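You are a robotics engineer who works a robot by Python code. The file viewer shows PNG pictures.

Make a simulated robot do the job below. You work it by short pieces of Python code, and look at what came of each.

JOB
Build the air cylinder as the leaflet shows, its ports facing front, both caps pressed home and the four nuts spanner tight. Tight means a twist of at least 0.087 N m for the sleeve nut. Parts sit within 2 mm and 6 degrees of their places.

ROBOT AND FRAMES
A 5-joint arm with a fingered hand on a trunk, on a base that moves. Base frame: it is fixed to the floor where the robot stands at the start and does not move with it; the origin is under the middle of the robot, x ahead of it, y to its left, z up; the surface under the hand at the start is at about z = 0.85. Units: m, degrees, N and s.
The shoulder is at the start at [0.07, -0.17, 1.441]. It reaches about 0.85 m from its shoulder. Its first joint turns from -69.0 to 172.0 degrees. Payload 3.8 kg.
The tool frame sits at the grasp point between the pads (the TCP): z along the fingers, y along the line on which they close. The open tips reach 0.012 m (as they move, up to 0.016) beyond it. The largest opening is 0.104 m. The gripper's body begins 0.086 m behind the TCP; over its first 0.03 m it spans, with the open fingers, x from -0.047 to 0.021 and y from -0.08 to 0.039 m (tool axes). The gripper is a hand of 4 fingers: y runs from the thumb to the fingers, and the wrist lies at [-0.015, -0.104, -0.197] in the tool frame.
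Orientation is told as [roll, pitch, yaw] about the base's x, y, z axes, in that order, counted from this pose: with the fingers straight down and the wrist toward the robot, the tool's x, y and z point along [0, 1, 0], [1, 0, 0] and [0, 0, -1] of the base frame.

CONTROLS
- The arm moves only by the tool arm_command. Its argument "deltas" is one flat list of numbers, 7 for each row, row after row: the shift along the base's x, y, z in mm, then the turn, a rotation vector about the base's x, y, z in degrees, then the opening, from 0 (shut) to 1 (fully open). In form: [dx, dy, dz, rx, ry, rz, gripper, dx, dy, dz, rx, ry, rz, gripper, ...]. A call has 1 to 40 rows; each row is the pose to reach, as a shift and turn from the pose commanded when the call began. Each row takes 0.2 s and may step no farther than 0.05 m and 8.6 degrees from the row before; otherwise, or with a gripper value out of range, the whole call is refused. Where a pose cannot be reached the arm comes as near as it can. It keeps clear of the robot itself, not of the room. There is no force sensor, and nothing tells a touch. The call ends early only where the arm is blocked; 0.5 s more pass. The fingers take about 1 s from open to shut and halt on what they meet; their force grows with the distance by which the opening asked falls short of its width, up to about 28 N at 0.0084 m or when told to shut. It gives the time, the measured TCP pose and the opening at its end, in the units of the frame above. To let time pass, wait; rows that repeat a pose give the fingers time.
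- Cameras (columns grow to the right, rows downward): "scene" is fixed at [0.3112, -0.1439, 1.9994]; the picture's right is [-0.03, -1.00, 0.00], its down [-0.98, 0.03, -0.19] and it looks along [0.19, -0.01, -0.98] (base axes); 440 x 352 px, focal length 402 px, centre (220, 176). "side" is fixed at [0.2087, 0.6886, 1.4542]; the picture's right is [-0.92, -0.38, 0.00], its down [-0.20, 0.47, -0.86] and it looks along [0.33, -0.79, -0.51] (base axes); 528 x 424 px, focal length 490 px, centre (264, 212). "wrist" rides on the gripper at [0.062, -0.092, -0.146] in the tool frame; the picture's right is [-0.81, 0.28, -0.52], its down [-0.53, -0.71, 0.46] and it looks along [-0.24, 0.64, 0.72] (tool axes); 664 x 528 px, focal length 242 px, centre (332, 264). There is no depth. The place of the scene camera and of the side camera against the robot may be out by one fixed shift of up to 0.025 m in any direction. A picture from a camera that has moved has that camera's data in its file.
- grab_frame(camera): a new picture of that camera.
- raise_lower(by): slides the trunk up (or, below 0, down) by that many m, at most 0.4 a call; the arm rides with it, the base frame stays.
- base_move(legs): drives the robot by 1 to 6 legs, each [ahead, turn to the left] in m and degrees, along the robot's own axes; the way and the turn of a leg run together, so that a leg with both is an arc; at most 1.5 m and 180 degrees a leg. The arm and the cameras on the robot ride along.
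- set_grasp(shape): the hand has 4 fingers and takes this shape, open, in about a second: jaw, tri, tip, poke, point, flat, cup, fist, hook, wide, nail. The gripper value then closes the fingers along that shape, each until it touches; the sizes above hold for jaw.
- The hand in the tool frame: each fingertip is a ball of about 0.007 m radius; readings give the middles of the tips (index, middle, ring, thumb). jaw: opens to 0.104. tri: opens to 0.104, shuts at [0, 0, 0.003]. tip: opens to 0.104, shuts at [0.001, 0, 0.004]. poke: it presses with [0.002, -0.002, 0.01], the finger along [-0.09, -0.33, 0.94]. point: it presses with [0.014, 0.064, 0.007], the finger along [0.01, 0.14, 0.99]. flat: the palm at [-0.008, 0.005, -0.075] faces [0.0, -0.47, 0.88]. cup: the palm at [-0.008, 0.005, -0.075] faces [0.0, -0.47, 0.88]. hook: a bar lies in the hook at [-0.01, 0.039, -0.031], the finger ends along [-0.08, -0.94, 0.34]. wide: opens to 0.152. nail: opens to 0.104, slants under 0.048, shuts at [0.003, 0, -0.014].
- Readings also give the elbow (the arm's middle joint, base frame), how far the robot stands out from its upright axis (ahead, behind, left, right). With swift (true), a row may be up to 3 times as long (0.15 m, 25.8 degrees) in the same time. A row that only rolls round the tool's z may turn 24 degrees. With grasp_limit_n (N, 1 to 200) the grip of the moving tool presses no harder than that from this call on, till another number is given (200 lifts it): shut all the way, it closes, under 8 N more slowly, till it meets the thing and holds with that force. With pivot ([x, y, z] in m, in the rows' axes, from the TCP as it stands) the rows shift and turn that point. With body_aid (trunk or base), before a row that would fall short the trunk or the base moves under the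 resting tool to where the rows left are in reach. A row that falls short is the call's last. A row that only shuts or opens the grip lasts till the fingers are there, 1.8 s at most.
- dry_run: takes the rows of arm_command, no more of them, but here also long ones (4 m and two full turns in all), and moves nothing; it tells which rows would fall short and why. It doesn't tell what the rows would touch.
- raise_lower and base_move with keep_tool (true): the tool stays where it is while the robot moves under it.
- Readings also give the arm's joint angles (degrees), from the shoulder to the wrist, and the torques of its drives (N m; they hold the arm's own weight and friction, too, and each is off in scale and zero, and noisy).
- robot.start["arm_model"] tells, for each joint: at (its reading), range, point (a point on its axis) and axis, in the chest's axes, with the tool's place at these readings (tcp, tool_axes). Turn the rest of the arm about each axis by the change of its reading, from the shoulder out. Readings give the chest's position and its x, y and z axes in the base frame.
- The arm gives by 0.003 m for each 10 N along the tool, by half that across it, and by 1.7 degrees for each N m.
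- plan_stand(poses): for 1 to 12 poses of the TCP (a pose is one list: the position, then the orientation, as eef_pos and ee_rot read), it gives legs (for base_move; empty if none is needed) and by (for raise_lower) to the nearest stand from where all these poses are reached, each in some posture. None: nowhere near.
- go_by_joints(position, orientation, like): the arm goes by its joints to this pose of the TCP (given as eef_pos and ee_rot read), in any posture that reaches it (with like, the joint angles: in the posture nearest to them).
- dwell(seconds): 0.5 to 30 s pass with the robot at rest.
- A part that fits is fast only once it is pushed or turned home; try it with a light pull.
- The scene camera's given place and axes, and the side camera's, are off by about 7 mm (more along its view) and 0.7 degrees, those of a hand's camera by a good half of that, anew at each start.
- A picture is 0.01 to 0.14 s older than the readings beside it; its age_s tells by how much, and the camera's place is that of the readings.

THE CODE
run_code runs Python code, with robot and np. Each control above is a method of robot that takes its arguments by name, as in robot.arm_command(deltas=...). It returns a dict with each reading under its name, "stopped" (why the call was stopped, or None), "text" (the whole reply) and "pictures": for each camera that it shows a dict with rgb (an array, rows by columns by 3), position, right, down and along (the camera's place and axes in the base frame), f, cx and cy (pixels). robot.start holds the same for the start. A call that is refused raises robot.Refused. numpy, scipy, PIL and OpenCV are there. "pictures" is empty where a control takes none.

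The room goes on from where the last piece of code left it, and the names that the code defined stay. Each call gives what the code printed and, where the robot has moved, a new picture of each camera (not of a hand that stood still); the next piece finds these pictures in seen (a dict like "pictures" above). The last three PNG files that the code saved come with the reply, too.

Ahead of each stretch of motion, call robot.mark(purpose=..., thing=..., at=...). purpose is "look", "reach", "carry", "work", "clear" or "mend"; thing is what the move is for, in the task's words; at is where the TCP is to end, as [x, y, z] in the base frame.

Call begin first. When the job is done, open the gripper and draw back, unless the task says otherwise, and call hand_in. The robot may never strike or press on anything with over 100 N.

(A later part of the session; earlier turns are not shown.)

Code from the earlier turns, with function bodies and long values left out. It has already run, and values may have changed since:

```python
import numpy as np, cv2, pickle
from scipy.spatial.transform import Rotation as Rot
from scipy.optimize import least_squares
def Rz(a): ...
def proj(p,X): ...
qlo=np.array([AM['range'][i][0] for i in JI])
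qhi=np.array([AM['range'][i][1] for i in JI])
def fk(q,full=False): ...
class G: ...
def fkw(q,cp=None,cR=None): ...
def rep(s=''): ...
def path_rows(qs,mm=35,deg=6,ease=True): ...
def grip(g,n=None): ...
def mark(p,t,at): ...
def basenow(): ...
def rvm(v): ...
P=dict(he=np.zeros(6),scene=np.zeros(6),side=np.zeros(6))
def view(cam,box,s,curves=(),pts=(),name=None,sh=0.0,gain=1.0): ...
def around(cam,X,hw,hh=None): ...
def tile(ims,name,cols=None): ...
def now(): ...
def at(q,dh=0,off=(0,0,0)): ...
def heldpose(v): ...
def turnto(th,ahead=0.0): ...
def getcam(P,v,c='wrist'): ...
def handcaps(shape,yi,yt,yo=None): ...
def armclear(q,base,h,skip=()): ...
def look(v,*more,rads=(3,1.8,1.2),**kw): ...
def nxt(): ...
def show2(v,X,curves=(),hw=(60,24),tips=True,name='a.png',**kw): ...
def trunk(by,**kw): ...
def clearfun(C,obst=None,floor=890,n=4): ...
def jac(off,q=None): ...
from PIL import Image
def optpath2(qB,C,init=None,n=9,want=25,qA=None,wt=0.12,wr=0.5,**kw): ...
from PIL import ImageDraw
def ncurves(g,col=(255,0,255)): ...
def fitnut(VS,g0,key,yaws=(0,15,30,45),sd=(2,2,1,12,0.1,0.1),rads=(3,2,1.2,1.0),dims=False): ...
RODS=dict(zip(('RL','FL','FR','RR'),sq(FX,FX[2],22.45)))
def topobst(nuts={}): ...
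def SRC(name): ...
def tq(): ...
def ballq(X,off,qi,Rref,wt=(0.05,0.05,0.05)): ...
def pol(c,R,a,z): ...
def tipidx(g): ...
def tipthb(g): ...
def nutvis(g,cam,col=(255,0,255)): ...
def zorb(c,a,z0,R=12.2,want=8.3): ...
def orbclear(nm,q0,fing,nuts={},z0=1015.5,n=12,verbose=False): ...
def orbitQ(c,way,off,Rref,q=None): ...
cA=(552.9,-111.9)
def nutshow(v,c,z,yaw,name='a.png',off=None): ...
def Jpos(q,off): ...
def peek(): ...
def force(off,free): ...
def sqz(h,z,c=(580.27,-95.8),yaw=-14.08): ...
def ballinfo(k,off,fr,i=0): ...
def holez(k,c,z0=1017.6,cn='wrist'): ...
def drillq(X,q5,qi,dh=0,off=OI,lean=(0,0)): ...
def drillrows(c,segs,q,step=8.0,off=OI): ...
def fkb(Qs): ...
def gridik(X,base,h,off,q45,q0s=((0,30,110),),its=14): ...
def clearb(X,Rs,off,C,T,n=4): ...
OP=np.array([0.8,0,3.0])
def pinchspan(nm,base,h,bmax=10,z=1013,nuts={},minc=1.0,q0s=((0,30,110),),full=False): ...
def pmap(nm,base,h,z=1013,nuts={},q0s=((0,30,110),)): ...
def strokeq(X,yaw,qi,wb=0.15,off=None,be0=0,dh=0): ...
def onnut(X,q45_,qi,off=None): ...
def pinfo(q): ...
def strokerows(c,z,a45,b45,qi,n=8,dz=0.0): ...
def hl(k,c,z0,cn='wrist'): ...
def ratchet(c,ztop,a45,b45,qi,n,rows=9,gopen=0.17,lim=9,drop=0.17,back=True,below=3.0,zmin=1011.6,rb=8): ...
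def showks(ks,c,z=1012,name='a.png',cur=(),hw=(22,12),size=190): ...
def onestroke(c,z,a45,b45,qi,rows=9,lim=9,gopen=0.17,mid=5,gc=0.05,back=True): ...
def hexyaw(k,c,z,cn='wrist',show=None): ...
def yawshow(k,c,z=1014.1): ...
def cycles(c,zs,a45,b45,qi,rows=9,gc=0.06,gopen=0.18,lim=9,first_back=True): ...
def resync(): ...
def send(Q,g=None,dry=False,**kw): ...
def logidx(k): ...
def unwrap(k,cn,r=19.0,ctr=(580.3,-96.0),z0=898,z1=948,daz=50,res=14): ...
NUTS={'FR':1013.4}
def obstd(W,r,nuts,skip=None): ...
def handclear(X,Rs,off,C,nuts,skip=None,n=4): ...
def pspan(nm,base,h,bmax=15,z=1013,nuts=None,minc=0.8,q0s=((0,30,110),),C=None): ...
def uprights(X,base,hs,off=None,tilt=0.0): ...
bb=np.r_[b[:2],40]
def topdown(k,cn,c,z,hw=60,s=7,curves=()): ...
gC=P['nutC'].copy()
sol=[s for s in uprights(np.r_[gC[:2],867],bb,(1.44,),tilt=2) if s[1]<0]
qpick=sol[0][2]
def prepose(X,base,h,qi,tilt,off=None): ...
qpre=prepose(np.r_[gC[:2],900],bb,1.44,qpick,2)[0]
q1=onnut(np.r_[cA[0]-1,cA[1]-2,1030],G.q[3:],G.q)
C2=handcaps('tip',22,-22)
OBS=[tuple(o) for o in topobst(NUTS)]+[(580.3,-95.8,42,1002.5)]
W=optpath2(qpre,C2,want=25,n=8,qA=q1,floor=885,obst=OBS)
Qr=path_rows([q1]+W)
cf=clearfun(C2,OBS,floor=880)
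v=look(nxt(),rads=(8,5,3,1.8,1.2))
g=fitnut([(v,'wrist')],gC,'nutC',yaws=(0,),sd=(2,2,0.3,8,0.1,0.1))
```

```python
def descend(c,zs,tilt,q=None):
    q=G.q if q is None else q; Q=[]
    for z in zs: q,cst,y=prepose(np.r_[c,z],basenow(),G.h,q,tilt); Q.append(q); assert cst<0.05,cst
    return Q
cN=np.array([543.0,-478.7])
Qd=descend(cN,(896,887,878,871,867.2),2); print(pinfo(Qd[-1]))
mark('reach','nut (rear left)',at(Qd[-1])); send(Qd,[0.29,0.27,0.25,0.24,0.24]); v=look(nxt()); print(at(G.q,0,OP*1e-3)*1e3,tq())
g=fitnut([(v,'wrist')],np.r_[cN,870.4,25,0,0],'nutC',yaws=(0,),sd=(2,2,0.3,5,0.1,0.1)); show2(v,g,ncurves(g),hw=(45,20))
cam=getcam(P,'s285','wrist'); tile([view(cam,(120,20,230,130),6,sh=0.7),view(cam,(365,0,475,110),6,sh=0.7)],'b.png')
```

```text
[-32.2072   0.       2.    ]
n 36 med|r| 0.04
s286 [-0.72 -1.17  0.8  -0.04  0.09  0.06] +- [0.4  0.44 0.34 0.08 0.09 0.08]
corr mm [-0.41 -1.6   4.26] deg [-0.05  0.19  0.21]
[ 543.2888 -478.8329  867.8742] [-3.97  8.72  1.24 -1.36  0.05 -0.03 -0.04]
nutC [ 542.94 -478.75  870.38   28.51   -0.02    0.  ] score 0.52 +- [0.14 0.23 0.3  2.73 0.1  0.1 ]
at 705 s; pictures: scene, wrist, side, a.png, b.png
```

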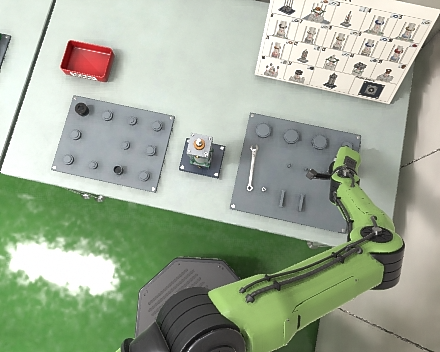

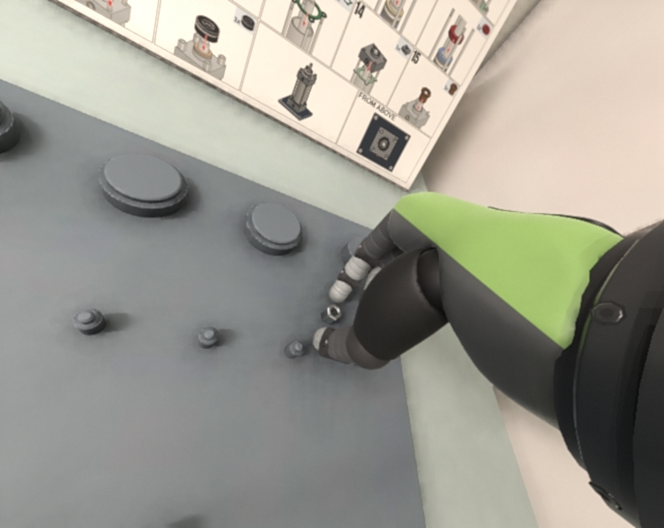

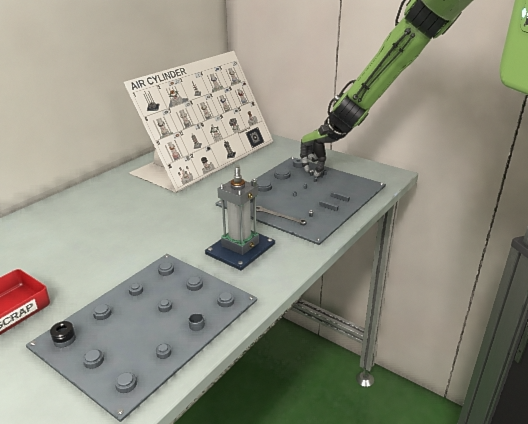

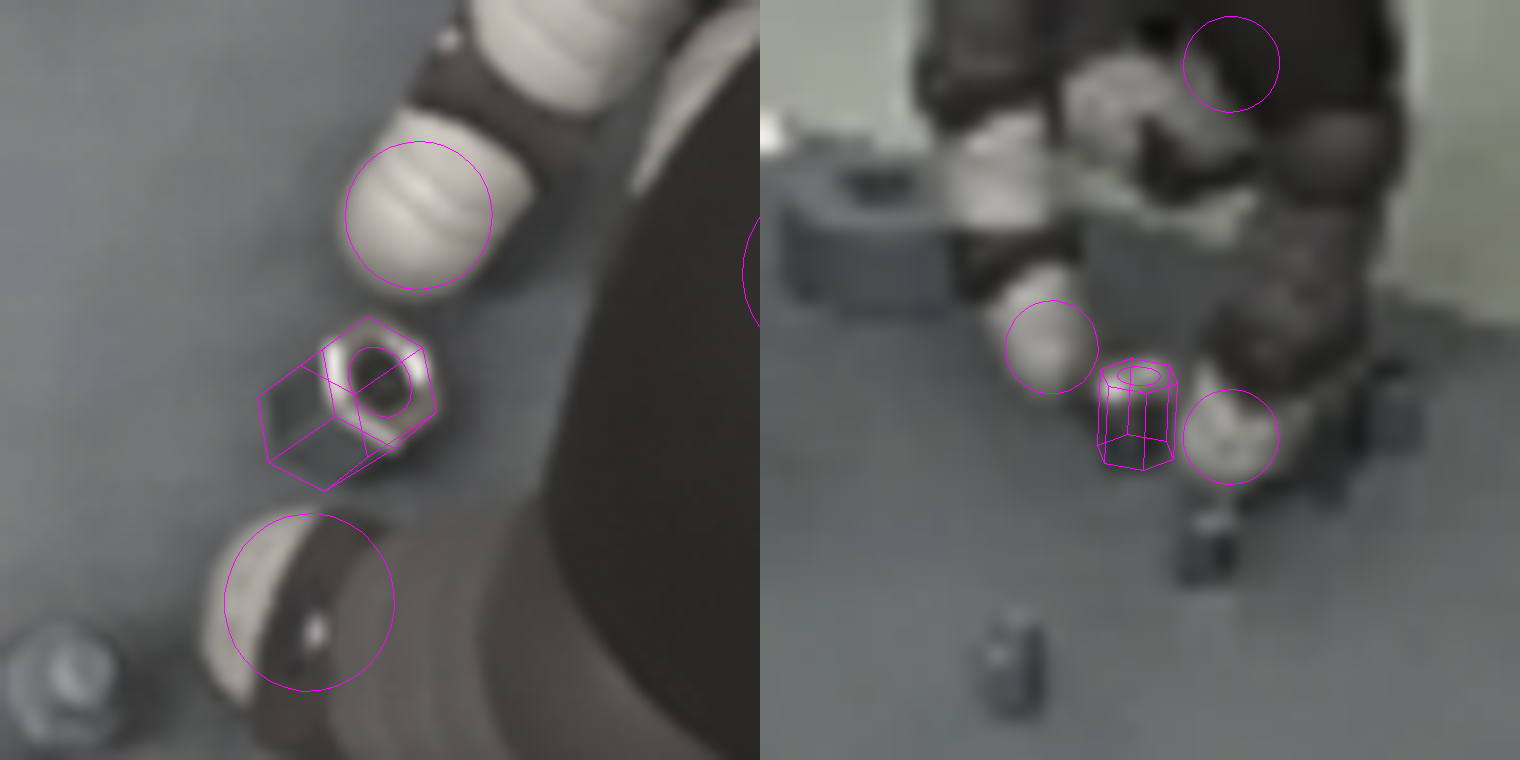

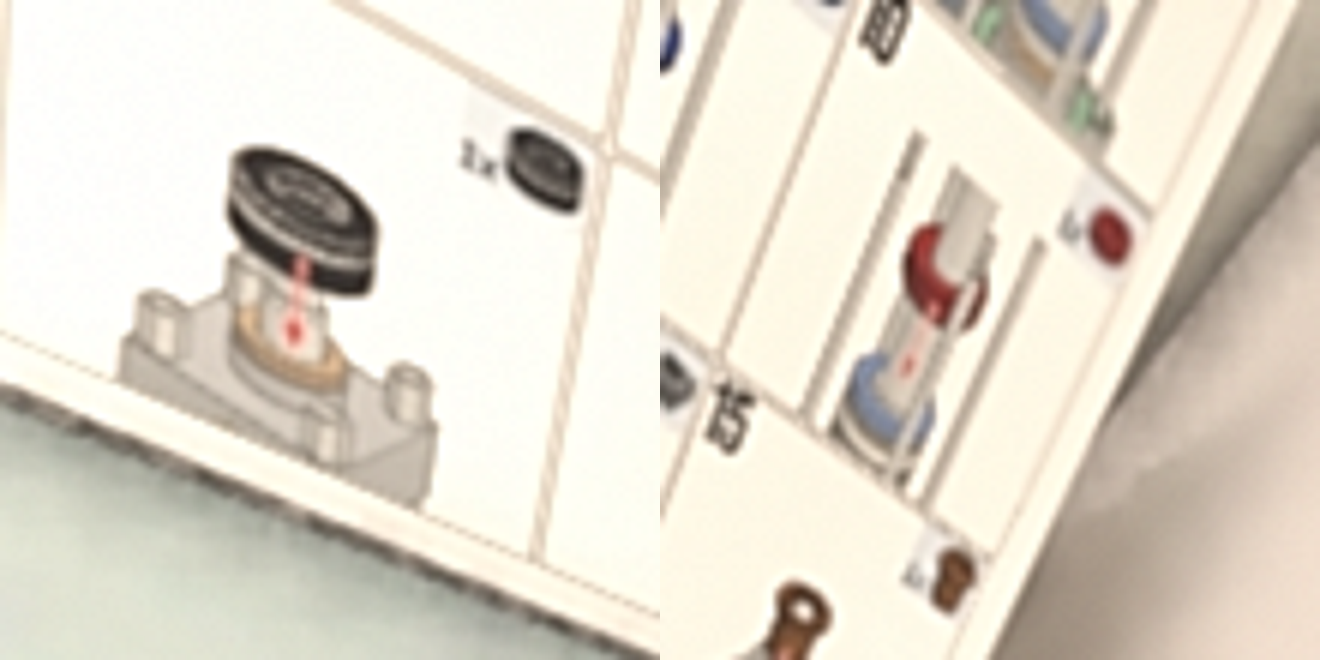

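```python
grip(0,5); print(G.w,np.array(G.r['fingertips'])[[0,3]]*1e3)
p,R=now(); G.ho=R.T@(np.r_[cN,870.4]*1e-3-p); G.hR=R.T@Rz(pinfo(G.q)[0]); print(G.ho*1e3)
Qd=descend(cN,(872,880,890,902),2); mark('carry','nut (rear left)',np.r_[RODS['RL'],1018]*1e-3); send(Qd,0.0); v=look(nxt()); g=heldpose(v); print(g,G.w)
g2=fitnut([(v,'wrist'),(v,'side')],g,'nut2',yaws=(0,),sd=(1,1,1,5,5,5)); show2(v,g,ncurves(g),hw=(45,16),tips=False)
```

```text
0.003 [[  1.4   7.9   4.4]
 [  0.2 -11.1   2.5]]
[ 0.3507 -0.1781  0.4577]
n 40 med|r| 0.05
s287 [ 0.17 -0.5   0.64 -0.03 -0.01  0.01] +- [0.37 0.42 0.39 0.08 0.09 0.08]
corr mm [-0.74 -2.15  3.02] deg [0.07 0.09 0.12]
[ 542.2755 -479.4766  903.2887  -38.4223    0.0932   -0.2124] 0.0037
nut2 [ 542.51 -480.77  905.39  -34.05    1.25    6.27] score 0.33 +- [0.4  0.48 0.46 3.89 2.96 3.31]
at 709 s; pictures: scene, wrist, side, a.png
```

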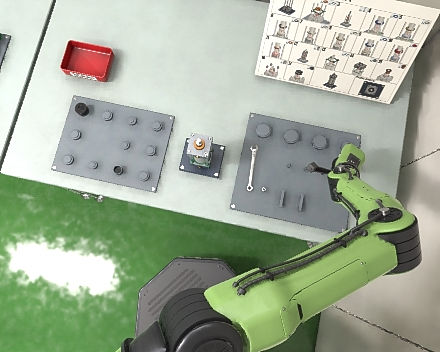

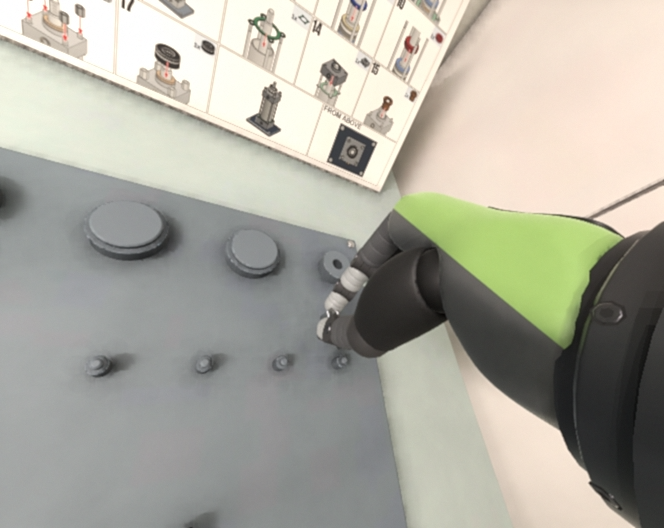

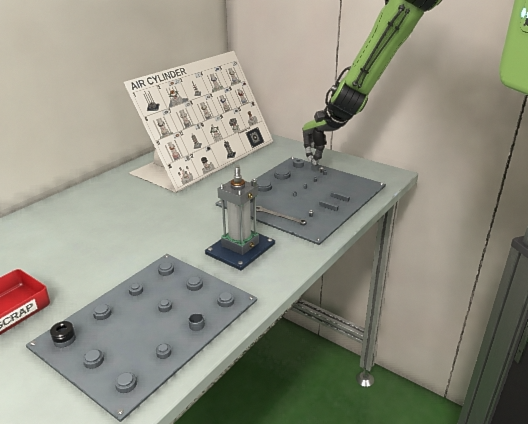

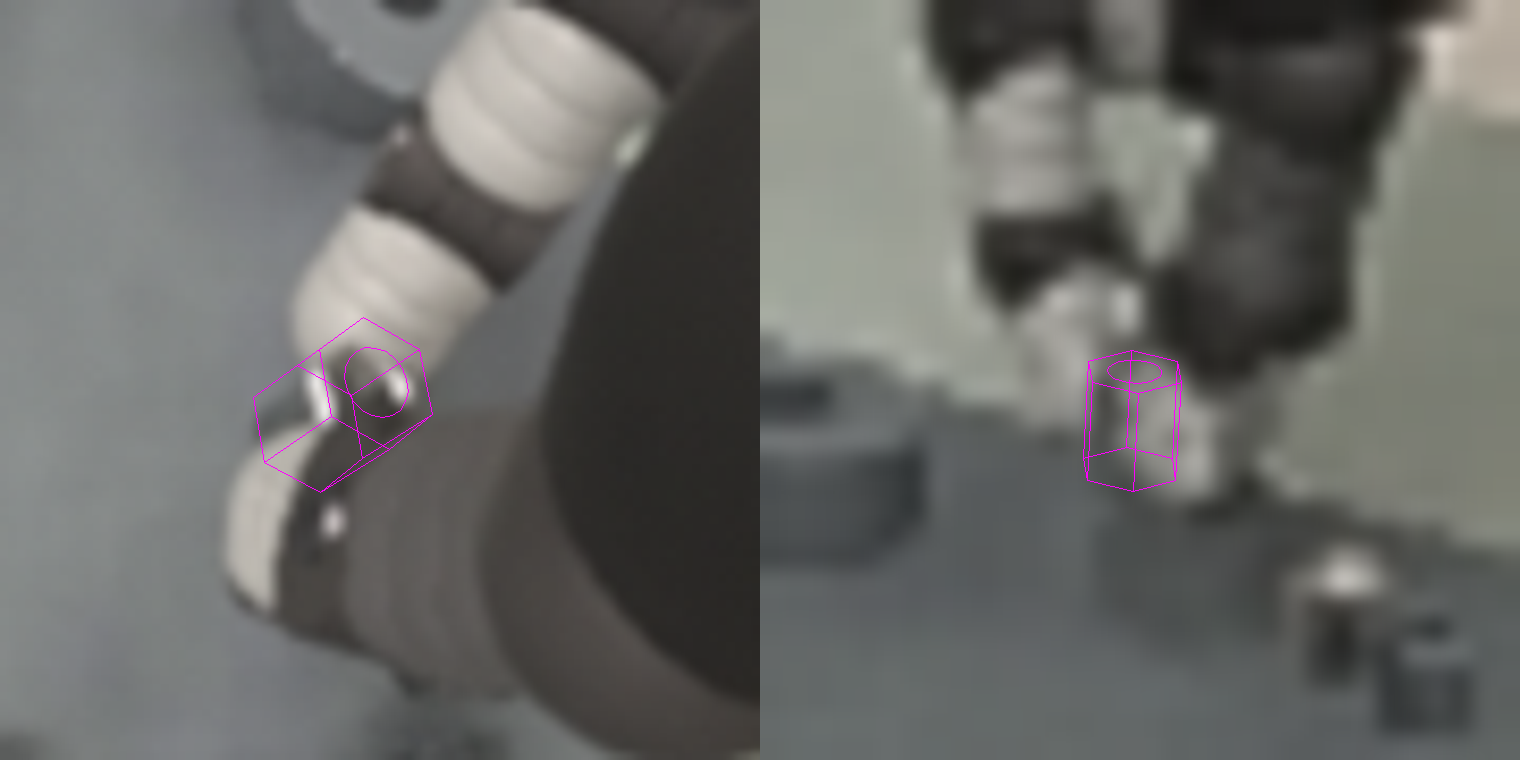

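```python
G.ho=G.ho+np.array([0,0,0.6e-3]); trunk(0.0445); print(G.h,G.r['trunk travel left (down, up)'])
G.dp=np.array([0.5,-1.3,2.3])*1e-3; G.dR=np.eye(3); HO=G.ho*1e3
qi_=np.array([-9,35,109,-84,72.])
qB,cst,y=prepose(np.r_[RODS['RL'],1029],basenow(),G.h,qi_,2,off=HO); qB2=prepose(np.r_[RODS['RL'],1064],basenow(),G.h,qB,2,off=HO)[0]; print(qB,cst,y,qB2)
Ch=handcaps('tip',10,-11)+[(np.array([0,0,1.]),np.array([0,0,8.]),6)]
W=optpath2(qB2,Ch,want=22,n=8,floor=885,obst=OBS); qmid=prepose(np.r_[RODS['RL'],1045],basenow(),G.h,qB,2,off=HO)[0]
Qr=path_rows(W+[qmid,qB],mm=38); cf=clearfun(Ch,OBS,floor=880)
print(len(Qr),[round(cf(q).min()) for q in Qr],min(armclear(q,basenow(),G.h)[0] for q in Qr)); print(np.array([at(q)*1e3 for q in Qr]).round().tolist())
```

```text
1.4845 [-0.94, 0.0]
[ -8.0029  35.2863 110.2085 -87.1643  75.1104] 5.29057059928652e-24 -24.557392354411796 [ -4.2736  35.9265 113.9915 -98.5968  79.6368]
15 [53, 55, 60, 67, 77, 88, 83, 80, 60, 49, 41, 25, 18, 12, 6] 64
[[549.0, -466.0, 947.0], [562.0, -437.0, 949.0], [575.0, -403.0, 953.0], [587.0, -369.0, 961.0], [599.0, -335.0, 970.0], [609.0, -302.0, 982.0], [618.0, -269.0, 996.0], [627.0, -237.0, 1011.0], [634.0, -204.0, 1027.0], [638.0, -171.0, 1043.0], [638.0, -138.0, 1058.0], [625.0, -105.0, 1065.0], [607.0, -80.0, 1063.0], [607.0, -80.0, 1040.0], [608.0, -80.0, 1030.0]]
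at 710 s; pictures: scene, wrist, side
```

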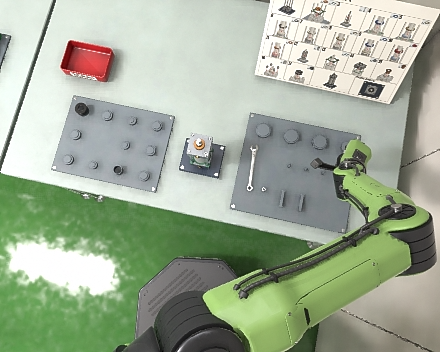

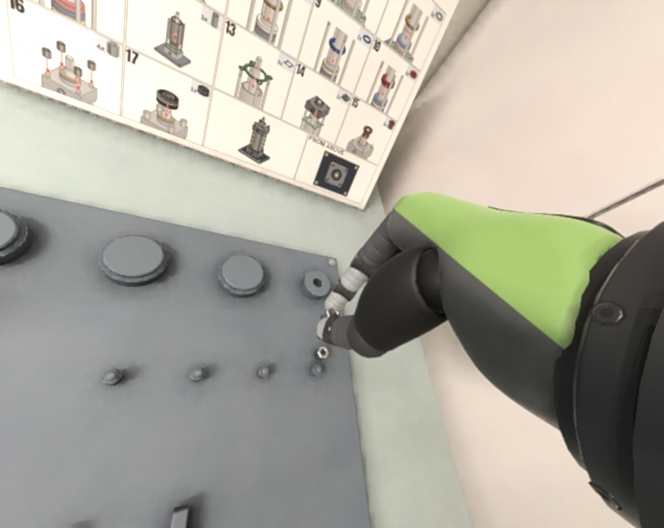

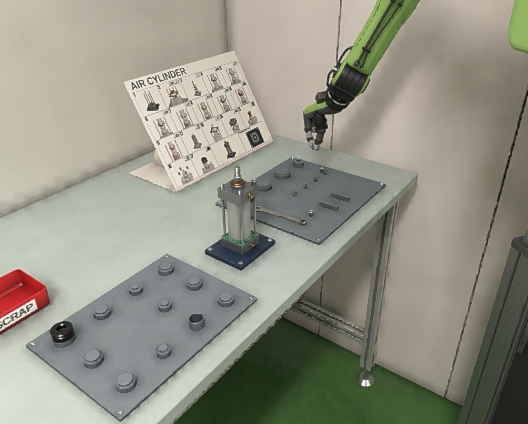

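```python
send(Qr,0.0); v=look(nxt()); rep(); g=heldpose(v); print(g,G.w,np.array(G.r['fingertips'])[[0,3]]*1e3)
g2=fitnut([(v,'wrist'),(v,'side')],g,'nut2',yaws=(0,),sd=(1,1,1,5,3,3))
def rodcur(nm): c=RODS[nm]; return [(circ0(c,2.9,1009.7,24)*1e-3,(0,255,255)),(np.array([[*c,1002],[*c,1030]])*1e-3,(0,255,255))]
cam=getcam(P,v,'wrist'); cs=getcam(P,v,'side'); X=np.r_[RODS['RL'],1018]*1e-3
tile([view(cam,around(cam,X,26),9,sh=0.6),view(cs,around(cs,X,13),18,sh=0.6),view(cam,around(cam,X,26),9,sh=0.6,curves=nutvis(g,cam)+rodcur('RL')),view(cs,around(cs,X,13),18,sh=0.6,curves=nutvis(g,cs)+rodcur('RL'))],'a.png',cols=2)
```

```text
n 179 med|r| 0.09
s288 [-0.44 -0.73  0.11 -0.05  0.04  0.05] +- [0.14 0.13 0.2  0.04 0.06 0.04]
corr mm [-1.1  -2.8   2.46] deg [-0.23  0.13  0.13]
 t713.1 p [ 0.6062 -0.0804  1.0305] rpy [  1.8   0.  -24.5] w0.0040 h1.4845 base [ 0.0333 -0.0248 40.3   ] | meas-model mm [-0.8 -1.8  2.8] deg [-0.2  0.1  0.1]
[ 605.8779  -80.9475 1029.1552  -24.4307   -0.2268    0.0207] 0.004 [[  1.3   8.7   4.3]
 [  0.2 -11.1   2.5]]
nut2 [ 605.03  -81.07 1029.48  -25.7     1.92    0.62] score 0.22 +- [0.51 0.74 0.48 3.77 2.37 2.18]
at 713 s; pictures: scene, wrist, side, a.png
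```

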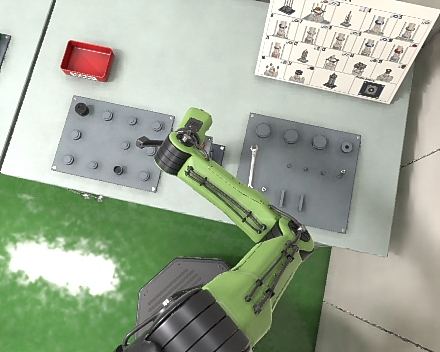

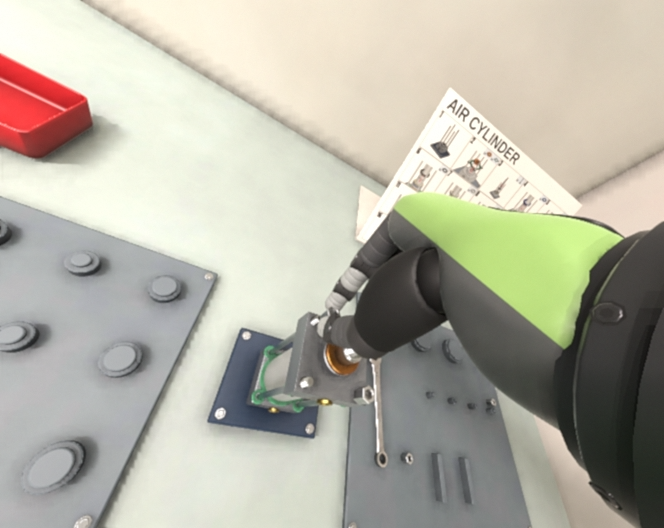

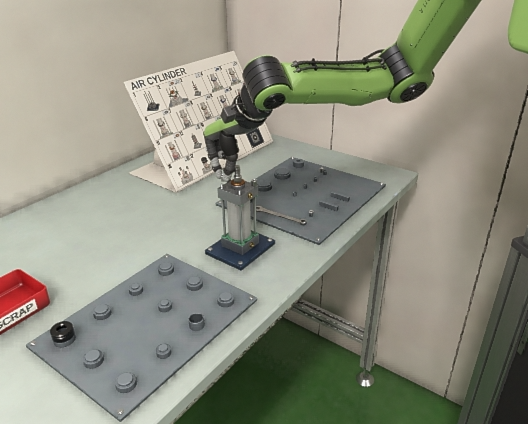

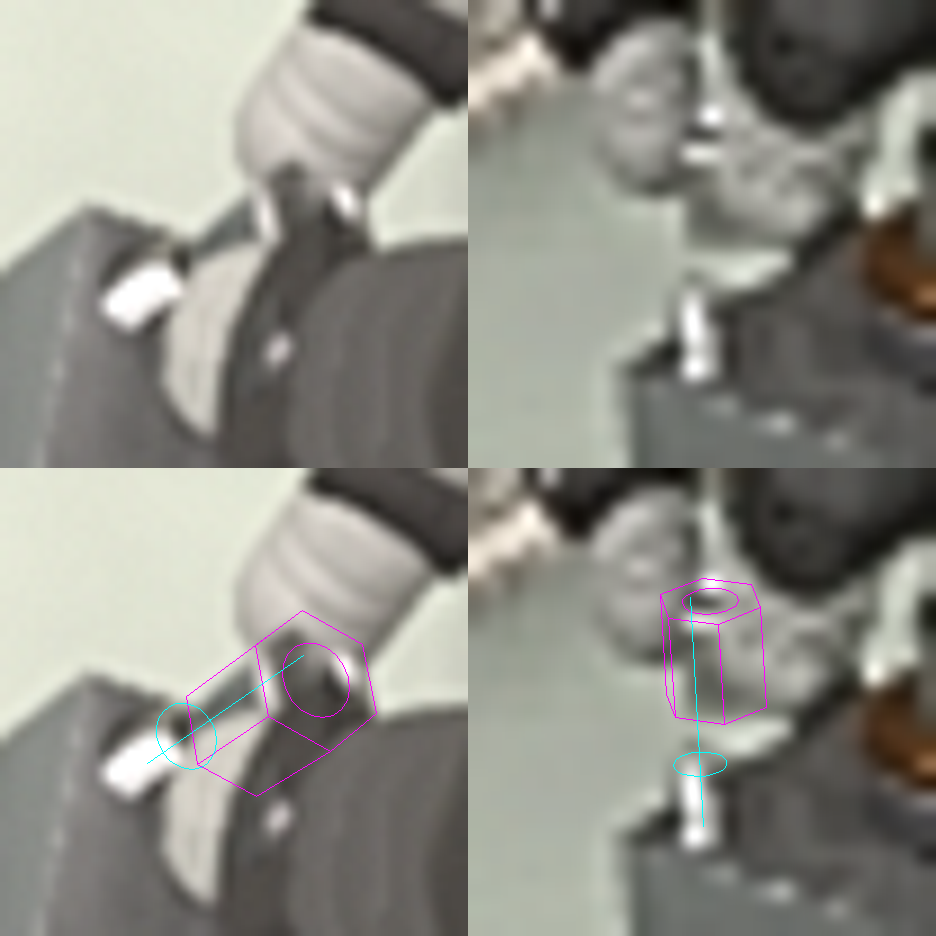

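```python
HO=G.ho*1e3; cR_=np.array(RODS['RL'])
def godown(c,zs,tilt,off):
    q=G.q; Q=[]
    for z in zs: q,cst,y=prepose(np.r_[c,z],basenow(),G.h,q,tilt,off=off); Q.append(q); assert cst<0.05,cst
    return Q
def showheld(v,nm,g,z=1016):
    cam=getcam(P,v,'wrist'); cs=getcam(P,v,'side'); X=np.r_[RODS[nm],z]*1e-3
    tile([view(cam,around(cam,X,24),9,sh=0.6),view(cs,around(cs,X,12),18,sh=0.6),view(cam,around(cam,X,24),9,sh=0.6,curves=nutvis(g,cam)+rodcur(nm)),view(cs,around(cs,X,12),18,sh=0.6,curves=nutvis(g,cs)+rodcur(nm))],'a.png',cols=2)
send(godown(cR_+[0,-0.2],(1026.5,1024.0),2,HO),0.0); v=look(nxt()); g=heldpose(v); print(g,tq()); showheld(v,'RL',g)
```

```text
n 179 med|r| 0.11
s289 [ 0.32 -0.3  -0.31  0.06 -0.14 -0.08] +- [0.14 0.12 0.2  0.04 0.06 0.04]
corr mm [-1.13 -1.78  2.35] deg [-0.11  0.1   0.01]
[ 607.5074  -78.7718 1023.8945  -23.381     0.1119   -0.1478] [ 7.72  7.92  1.29  6.95  0.06  0.22 -0.02]
at 714 s; pictures: scene, wrist, side, a.png
```

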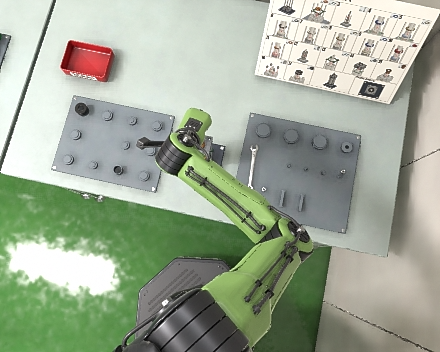

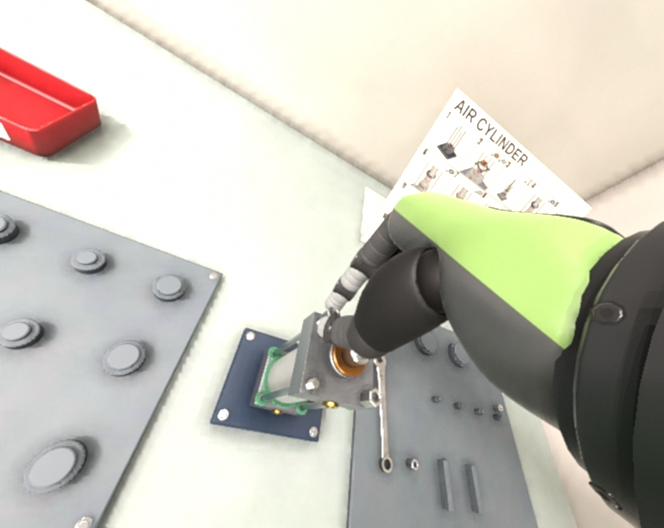

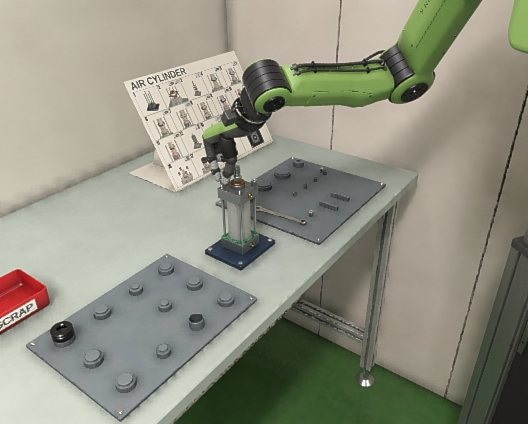

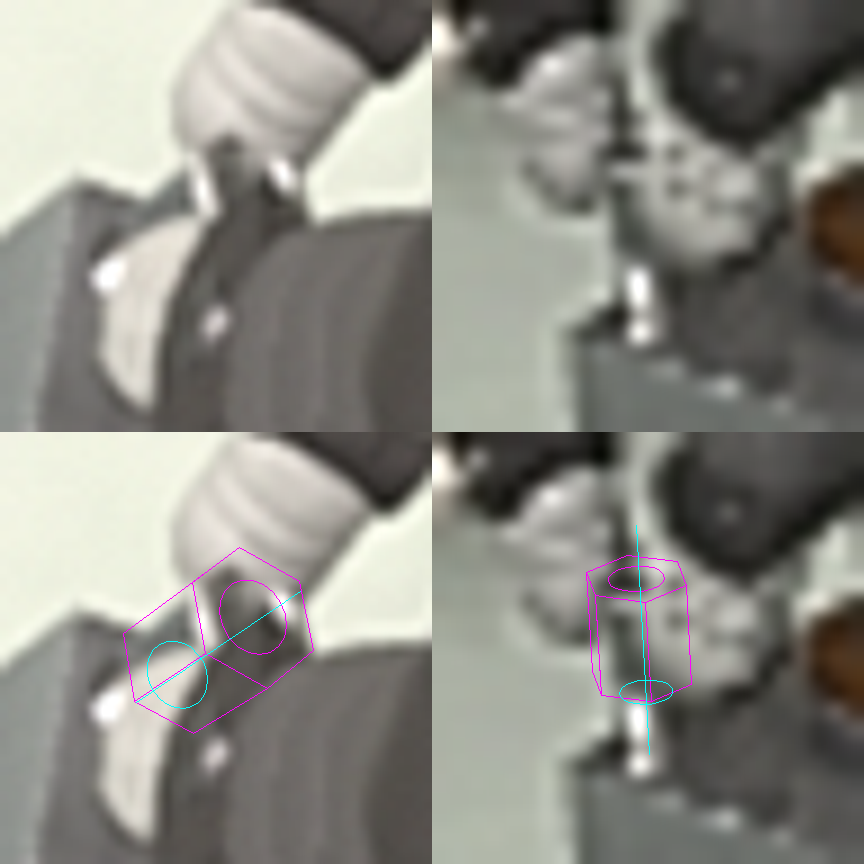

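```python
print(G.lag); 
for dy in (0,-0.4,-0.9):
    Qd=godown(np.array([607.4,-78.8+dy]),(1022.0,1020,1017),2,HO); print(dy,[(q-G.q).round(2).tolist() for q in Qd])
print(jac(G.ho).round(2)); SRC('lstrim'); 
```

```text
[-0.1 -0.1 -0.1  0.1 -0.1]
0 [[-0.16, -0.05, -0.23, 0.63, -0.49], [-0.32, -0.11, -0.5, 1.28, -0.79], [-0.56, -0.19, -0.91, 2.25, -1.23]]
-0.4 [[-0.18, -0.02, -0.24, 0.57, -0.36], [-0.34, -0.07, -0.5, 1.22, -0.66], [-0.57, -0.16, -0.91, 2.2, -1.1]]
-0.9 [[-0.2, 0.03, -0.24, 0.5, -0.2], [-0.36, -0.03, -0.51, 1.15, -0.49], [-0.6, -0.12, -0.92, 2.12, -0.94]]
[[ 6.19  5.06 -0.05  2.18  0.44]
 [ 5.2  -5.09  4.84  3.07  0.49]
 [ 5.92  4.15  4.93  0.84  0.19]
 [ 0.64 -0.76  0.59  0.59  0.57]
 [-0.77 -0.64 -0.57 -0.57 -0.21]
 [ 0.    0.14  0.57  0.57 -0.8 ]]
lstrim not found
at 714 s; pictures: none, as the robot has not moved
```

```python
t_0=tq(); send(godown(np.array([607.4,-79.55]),(1022.2,1020,1018.2,1017.0),2,HO),0.0); v=look(nxt()); g=heldpose(v); print(g,tq()-t_0,G.w,np.array(G.r['fingertips'])[[0,3]]*1e3); showheld(v,'RL',g,1012)
```

```text
n 172 med|r| 0.10
s290 [-0.37 -0.87  0.51 -0.01 -0.07 -0.06] +- [0.13 0.12 0.2  0.04 0.06 0.04]
corr mm [-0.15 -2.15  2.44] deg [-0.12  0.06 -0.14]
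[ 608.2906  -80.001  1017.0875  -22.0641    0.0006   -0.1528] [-1.32 -0.39 -0.04 -0.31 -0.02 -0.14  0.01] 0.0041 [[  1.3   8.7   4.3]
 [  0.5 -11.    2.2]]
at 715 s; pictures: scene, wrist, side, a.png
```

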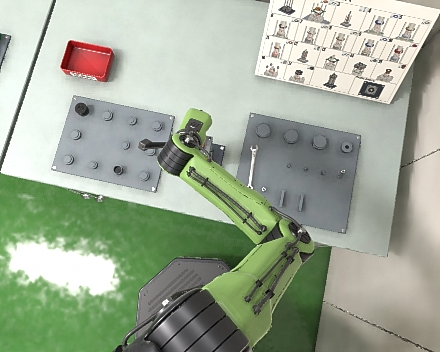

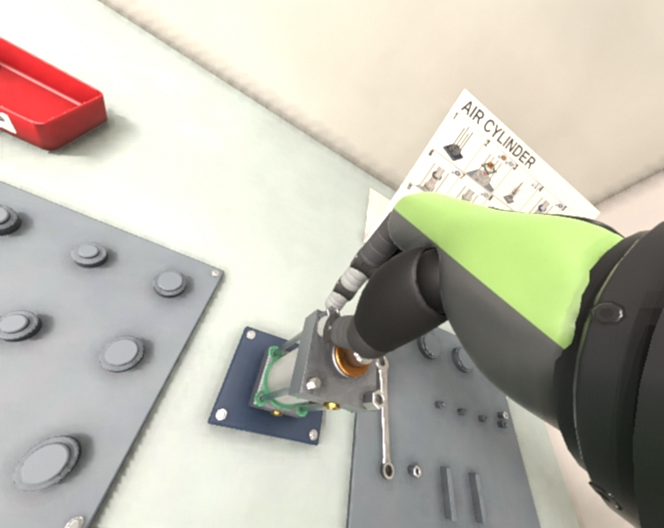

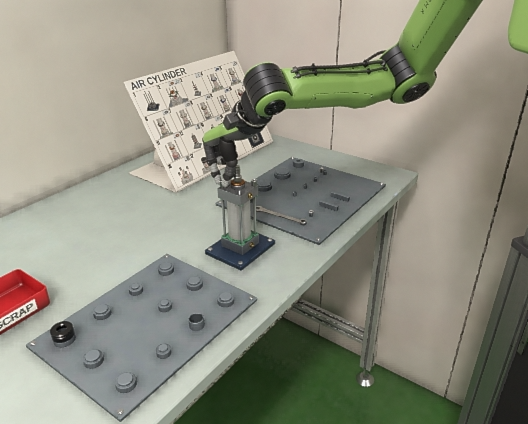

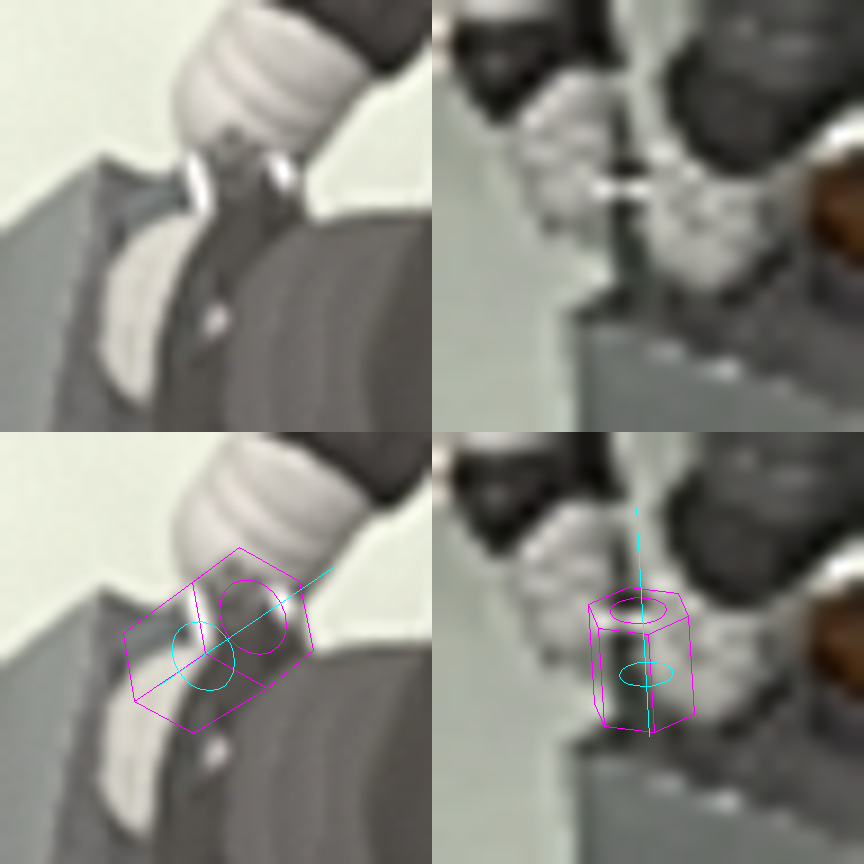

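```python
def smap(nm,z,q4s,q5s,Cs):
    qq=np.array([(a,b_) for a in q4s for b_ in q5s],float); X=np.r_[RODS[nm],z]; Qs,ok,Rs=gridik(X,basenow(),G.h,OP,qq)[0]
    be=np.degrees(np.arcsin(Rs[:,2,1])); ya=np.degrees(np.arctan2(Rs[:,1,1],Rs[:,0,1])); ti=np.degrees(np.arctan2(Rs[:,2,0],-Rs[:,2,2])); cl=[handclear(X,Rs,OP,C,NUTS,nm).min(1) for C in Cs]
    for a in q4s: print(a,' '.join('%d:[%.0f %.0f %.0f|%.0f %.0f]'%(qq[i,1],ya[i],be[i],ti[i],cl[0][i],cl[1][i]) for i in range(len(qq)) if qq[i,0]==a and ok[i]))
Cq=handcaps('tip',10,-10); Cg=handcaps('tip',16.5,-16.5); print(G.q)
smap('RL',1012,(-112.5,-104,-96,-88,-80),range(30,101,10),(Cq,Cg))
```

```text
[ -8.8056  34.9414 108.3812 -83.0587  73.379 ]
-112.5 40:[-35 -30 -34|-3 -1] 50:[-38 -23 -29|-2 0] 60:[-43 -18 -25|-1 0] 70:[-49 -14 -20|-0 0] 80:[-55 -11 -14|-0 0] 90:[-62 -9 -9|-1 -1] 100:[-69 -8 -4|-7 -7]
-104 30:[-10 -23 -26|-1 1] 40:[-17 -18 -23|-1 2] 50:[-24 -15 -19|-0 3] 60:[-31 -12 -15|0 3] 70:[-38 -9 -11|0 3] 80:[-45 -8 -6|0 2] 90:[-53 -7 -1|-4 -4] 100:[-60 -7 4|-8 -8]
-96 30:[-1 -15 -22|-0 -2] 40:[-8 -12 -19|0 -1] 50:[-16 -9 -15|1 1] 60:[-23 -7 -10|1 3] 70:[-30 -6 -5|1 4] 80:[-38 -5 -1|1 2] 90:[-45 -5 4|-2 -2] 100:[-53 -6 9|-6 -6]
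-88 30:[6 -9 -20|1 -4] 40:[-1 -6 -16|1 -3] 50:[-9 -4 -11|2 -1] 60:[-16 -3 -7|2 1] 70:[-24 -2 -2|2 3] 80:[-31 -2 3|2 3] 90:[-39 -3 8|-1 -1] 100:[-46 -5 13|-4 -4]
-80 30:[13 -4 -19|-0 -5] 40:[5 -2 -14|-0 -4] 50:[-2 -0 -9|1 -3] 60:[-10 1 -4|2 -1] 70:[-17 1 1|2 1] 80:[-25 0 6|2 2] 90:[-33 -1 12|1 1] 100:[-40 -3 17|-0 -0]
at 715 s; pictures: none, as the robot has not moved
```

```python
src='''
def cycles(c,zs,a45,b45,qi,rows=8,gc=0.045,gopen=0.18,lim=9,first_back=True,gpre=0.14,lift=0.6):
    """for each z: (swing back open,) shut, stroke, open; the hand ends open at the stroke's end"""
    Q=[]; gs=[]; qcur=G.q.copy()
    for i,z in enumerate(zs):
        Sd=strokerows(c,z,a45,b45,qi,n=rows,dz=-0.2); Su=strokerows(c,z+lift,a45,b45,qi,n=rows)
        if i or first_back: Q+=Su[-2:0:-1]+[Sd[0]]; gs+=[gopen]*(rows-1)+[gpre]; qcur=Sd[0]
        Q+=[qcur]+Sd[1:]+[Sd[-1]]; gs+=[gc]*(rows+1)+[gopen]; qcur=Sd[-1]
        if len(Q)+2*rows+2>40 or i==len(zs)-1: send(Q,gs,grasp_limit_n=lim); Q=[]; gs=[]
'''
open('lib62.py','w').write(src); exec(src)
G.dp=np.array([-0.5,-2.1,2.4])*1e-3; G.dR=rvm(np.array([-0.12,0.06,-0.05]))
cL=(607.5,-79.6); aL,bL=(-93,43),(-112.5,83); qL=G.q.copy(); zc=at(G.q,0,OP*1e-3)[2]*1e3; print(zc)
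Sd=strokerows(cL,1014,aL,bL,qL,n=8)
for q in Sd: R=(G.dR@fkw(q)[1])[None]; print(pinfo(q).round(),[handclear(np.r_[cL,z],R,OP,C,NUTS,'RL').min().round(1) for z in (1014,1011) for C in (Cq,Cg)],round(np.degrees(np.linalg.norm(Rot.from_matrix(R[0]@fkw(Sd[0])[1].T).as_rotvec()))))
S0=strokerows(cL,zc-0.3,G.q[3:],bL,qL,n=6,dz=-0.9); mark('work','nut (rear left)',at(S0[-1]))
send(S0[1:]+[S0[-1]],[0]*6+[0.18]); k0=peek(); print(hexyaw(k0,cL,1017.7),hl(k0,cL,1017.7),holez(k0,cL,1017.7))
cycles(cL,[1013.7-0.17*i for i in range(6)],aL,bL,qL); k1=peek(); print(hexyaw(k1,cL,1016.7),hl(k1,cL,1016.7),holez(k1,cL,1016.7))
showks([k0,k1],cL,1012,cur=[circ0(cL,3.08,1017.6,24)*1e-3],size=230)
```

```text
1015.1242064151669
[ -7.  -9. -16.] [np.float64(2.3), np.float64(-0.7), np.float64(0.1), np.float64(-1.3)] 0
[-11.  -9. -15.] [np.float64(2.8), np.float64(0.2), np.float64(0.0), np.float64(-0.3)] 4
[-18.  -9. -14.] [np.float64(2.7), np.float64(1.9), np.float64(-0.1), np.float64(1.5)] 11
[-25. -10. -13.] [np.float64(2.5), np.float64(3.8), np.float64(-0.3), np.float64(3.3)] 18
[-31. -10. -13.] [np.float64(2.3), np.float64(4.5), np.float64(-0.5), np.float64(2.7)] 25
[-38. -10. -12.] [np.float64(2.2), np.float64(3.9), np.float64(-0.7), np.float64(2.0)] 32
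[-46. -10. -12.] [np.float64(2.1), np.float64(3.2), np.float64(-0.9), np.float64(1.1)] 39
[-53. -10. -12.] [np.float64(2.0), np.float64(2.4), np.float64(-1.0), np.float64(0.1)] 46
[-57. -10. -13.] [np.float64(2.1), np.float64(2.0), np.float64(-0.9), np.float64(-0.4)] 50
n 183 med|r| 0.16
s291 [-0.41 -0.68 -0.2  -0.04 -0.08  0.06] +- [0.14 0.15 0.25 0.06 0.05 0.03]
(np.float64(2.0), np.float64(-0.9), np.float64(-0.0), 226) 1016.74 (np.float64(1017.4399999999932), 1.2258344326983972)
n 173 med|r| 0.13
s292 [-0.72 -1.09 -0.2  -0.03 -0.02  0.03] +- [0.15 0.15 0.26 0.06 0.05 0.03]
(np.float64(14.0), np.float64(-0.6), np.float64(0.6), 190) 1015.89 (np.float64(1016.1799999999944), 1.0766269818105585)
at 747 s; pictures: scene, wrist, side, a.png
```

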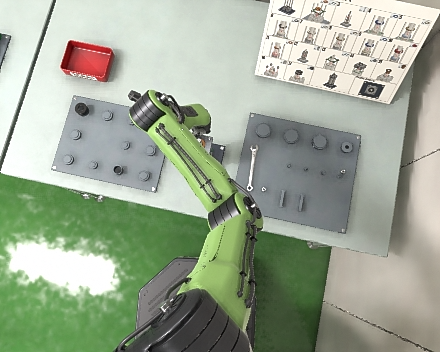

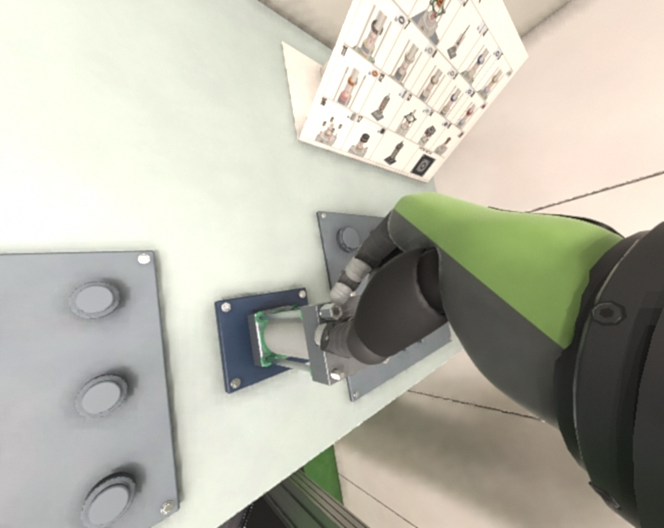

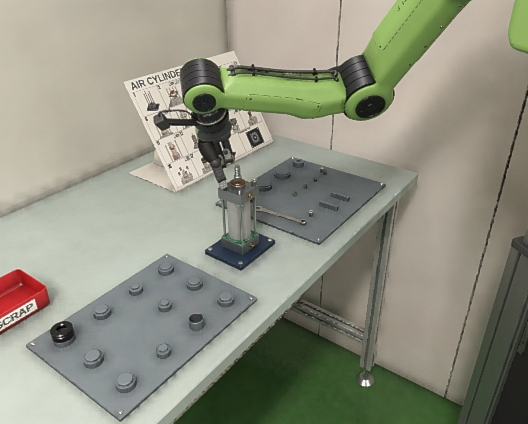

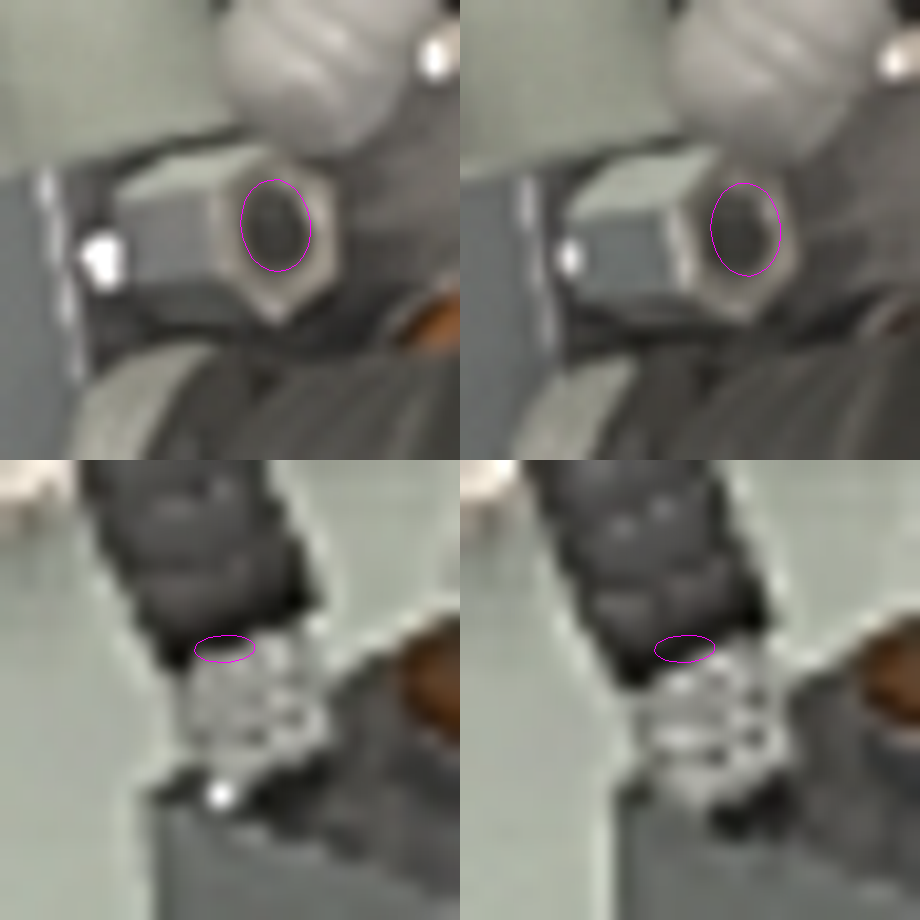

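```python
mark('work','sleeve nut on the rear-left tie rod',[0.6075,-0.0796,1.015])
cycles(cL,[1012.6-0.15*i for i in range(7)],aL,bL,qL)
rep('7 strokes'); print(tq())
r=peek(); print(r)
k=G.n
print(hl(k,cL,1015),holez(k,cL,1015),hexyaw(k,cL,1015))
showks([k-1,k],cL)
```

```text
7 strokes t782.0 p [ 0.6075 -0.0785  1.0148] rpy [-13.1  10.2 -57.3] w0.0194 h1.4845 base [ 0.0333 -0.0248 40.3   ] | meas-model mm [-0.8 -0.5  2.6] deg [-0.2  0.1  0. ]
[12.62  6.58  1.2   6.01  0.05 -0.08  0.02]
n 169 med|r| 0.15
s293 [-0.39 -0.69 -0.48  0.02 -0.04 -0.02] +- [0.15 0.15 0.26 0.06 0.05 0.03]
s293
Traceback (most recent call last):
  File "code462", line 6, in <module>
    print(hl(k,cL,1015),holez(k,cL,1015),hexyaw(k,cL,1015))
          ~~^^^^^^^^^^^
  File "code415", line 5, in hl
    cam=getcam(P,k,cn); a=cam['rgb'].astype(float).mean(2); d=unit(cam['position'][:2]*1e3-np.array(c)); e=np.array(c)+4.7*d; zs=np.arange(z0-3.5,z0+3.5,0.1); t=np.array([-d[1],d[0]])
KeyError: 293
at 782 s; pictures: scene, wrist, side
```

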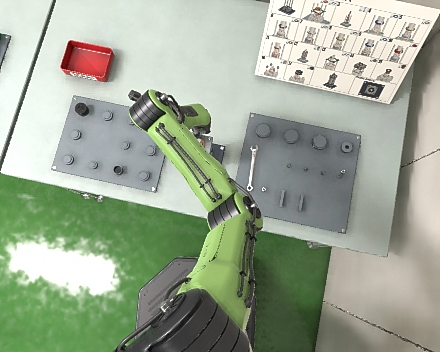

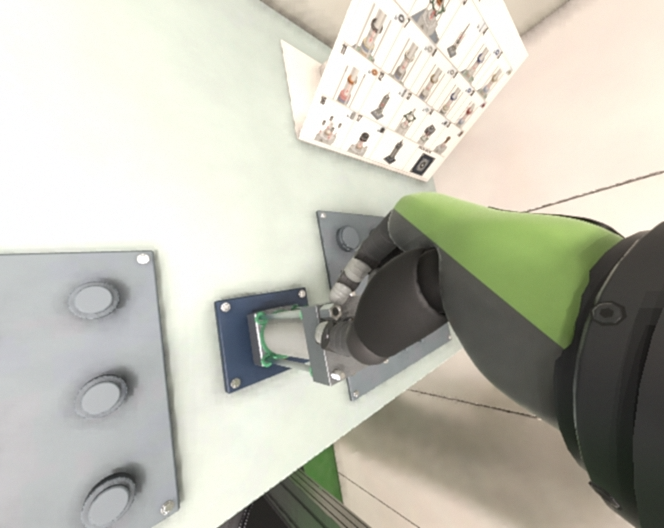

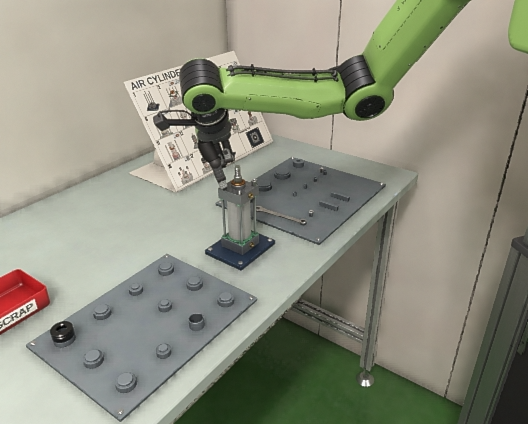

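```python
k='s293'
print(hl(k,cL,1015),holez(k,cL,1015),hexyaw(k,cL,1015))
print(hl('s292',cL,1016),holez('s292',cL,1016),hexyaw('s292',cL,1016))
showks(['s291','s292',k],cL)
```

```text
1014.94 (np.float64(1015.3999999999951), 0.5169762154052479) (np.float64(8.0), np.float64(-0.9), np.float64(-0.6), 213)
1015.92 (np.float64(1016.1799999999944), 1.0766269818105585) (np.float64(12.0), np.float64(-0.6), np.float64(0.3), 188)
at 782 s; pictures: a.png
```

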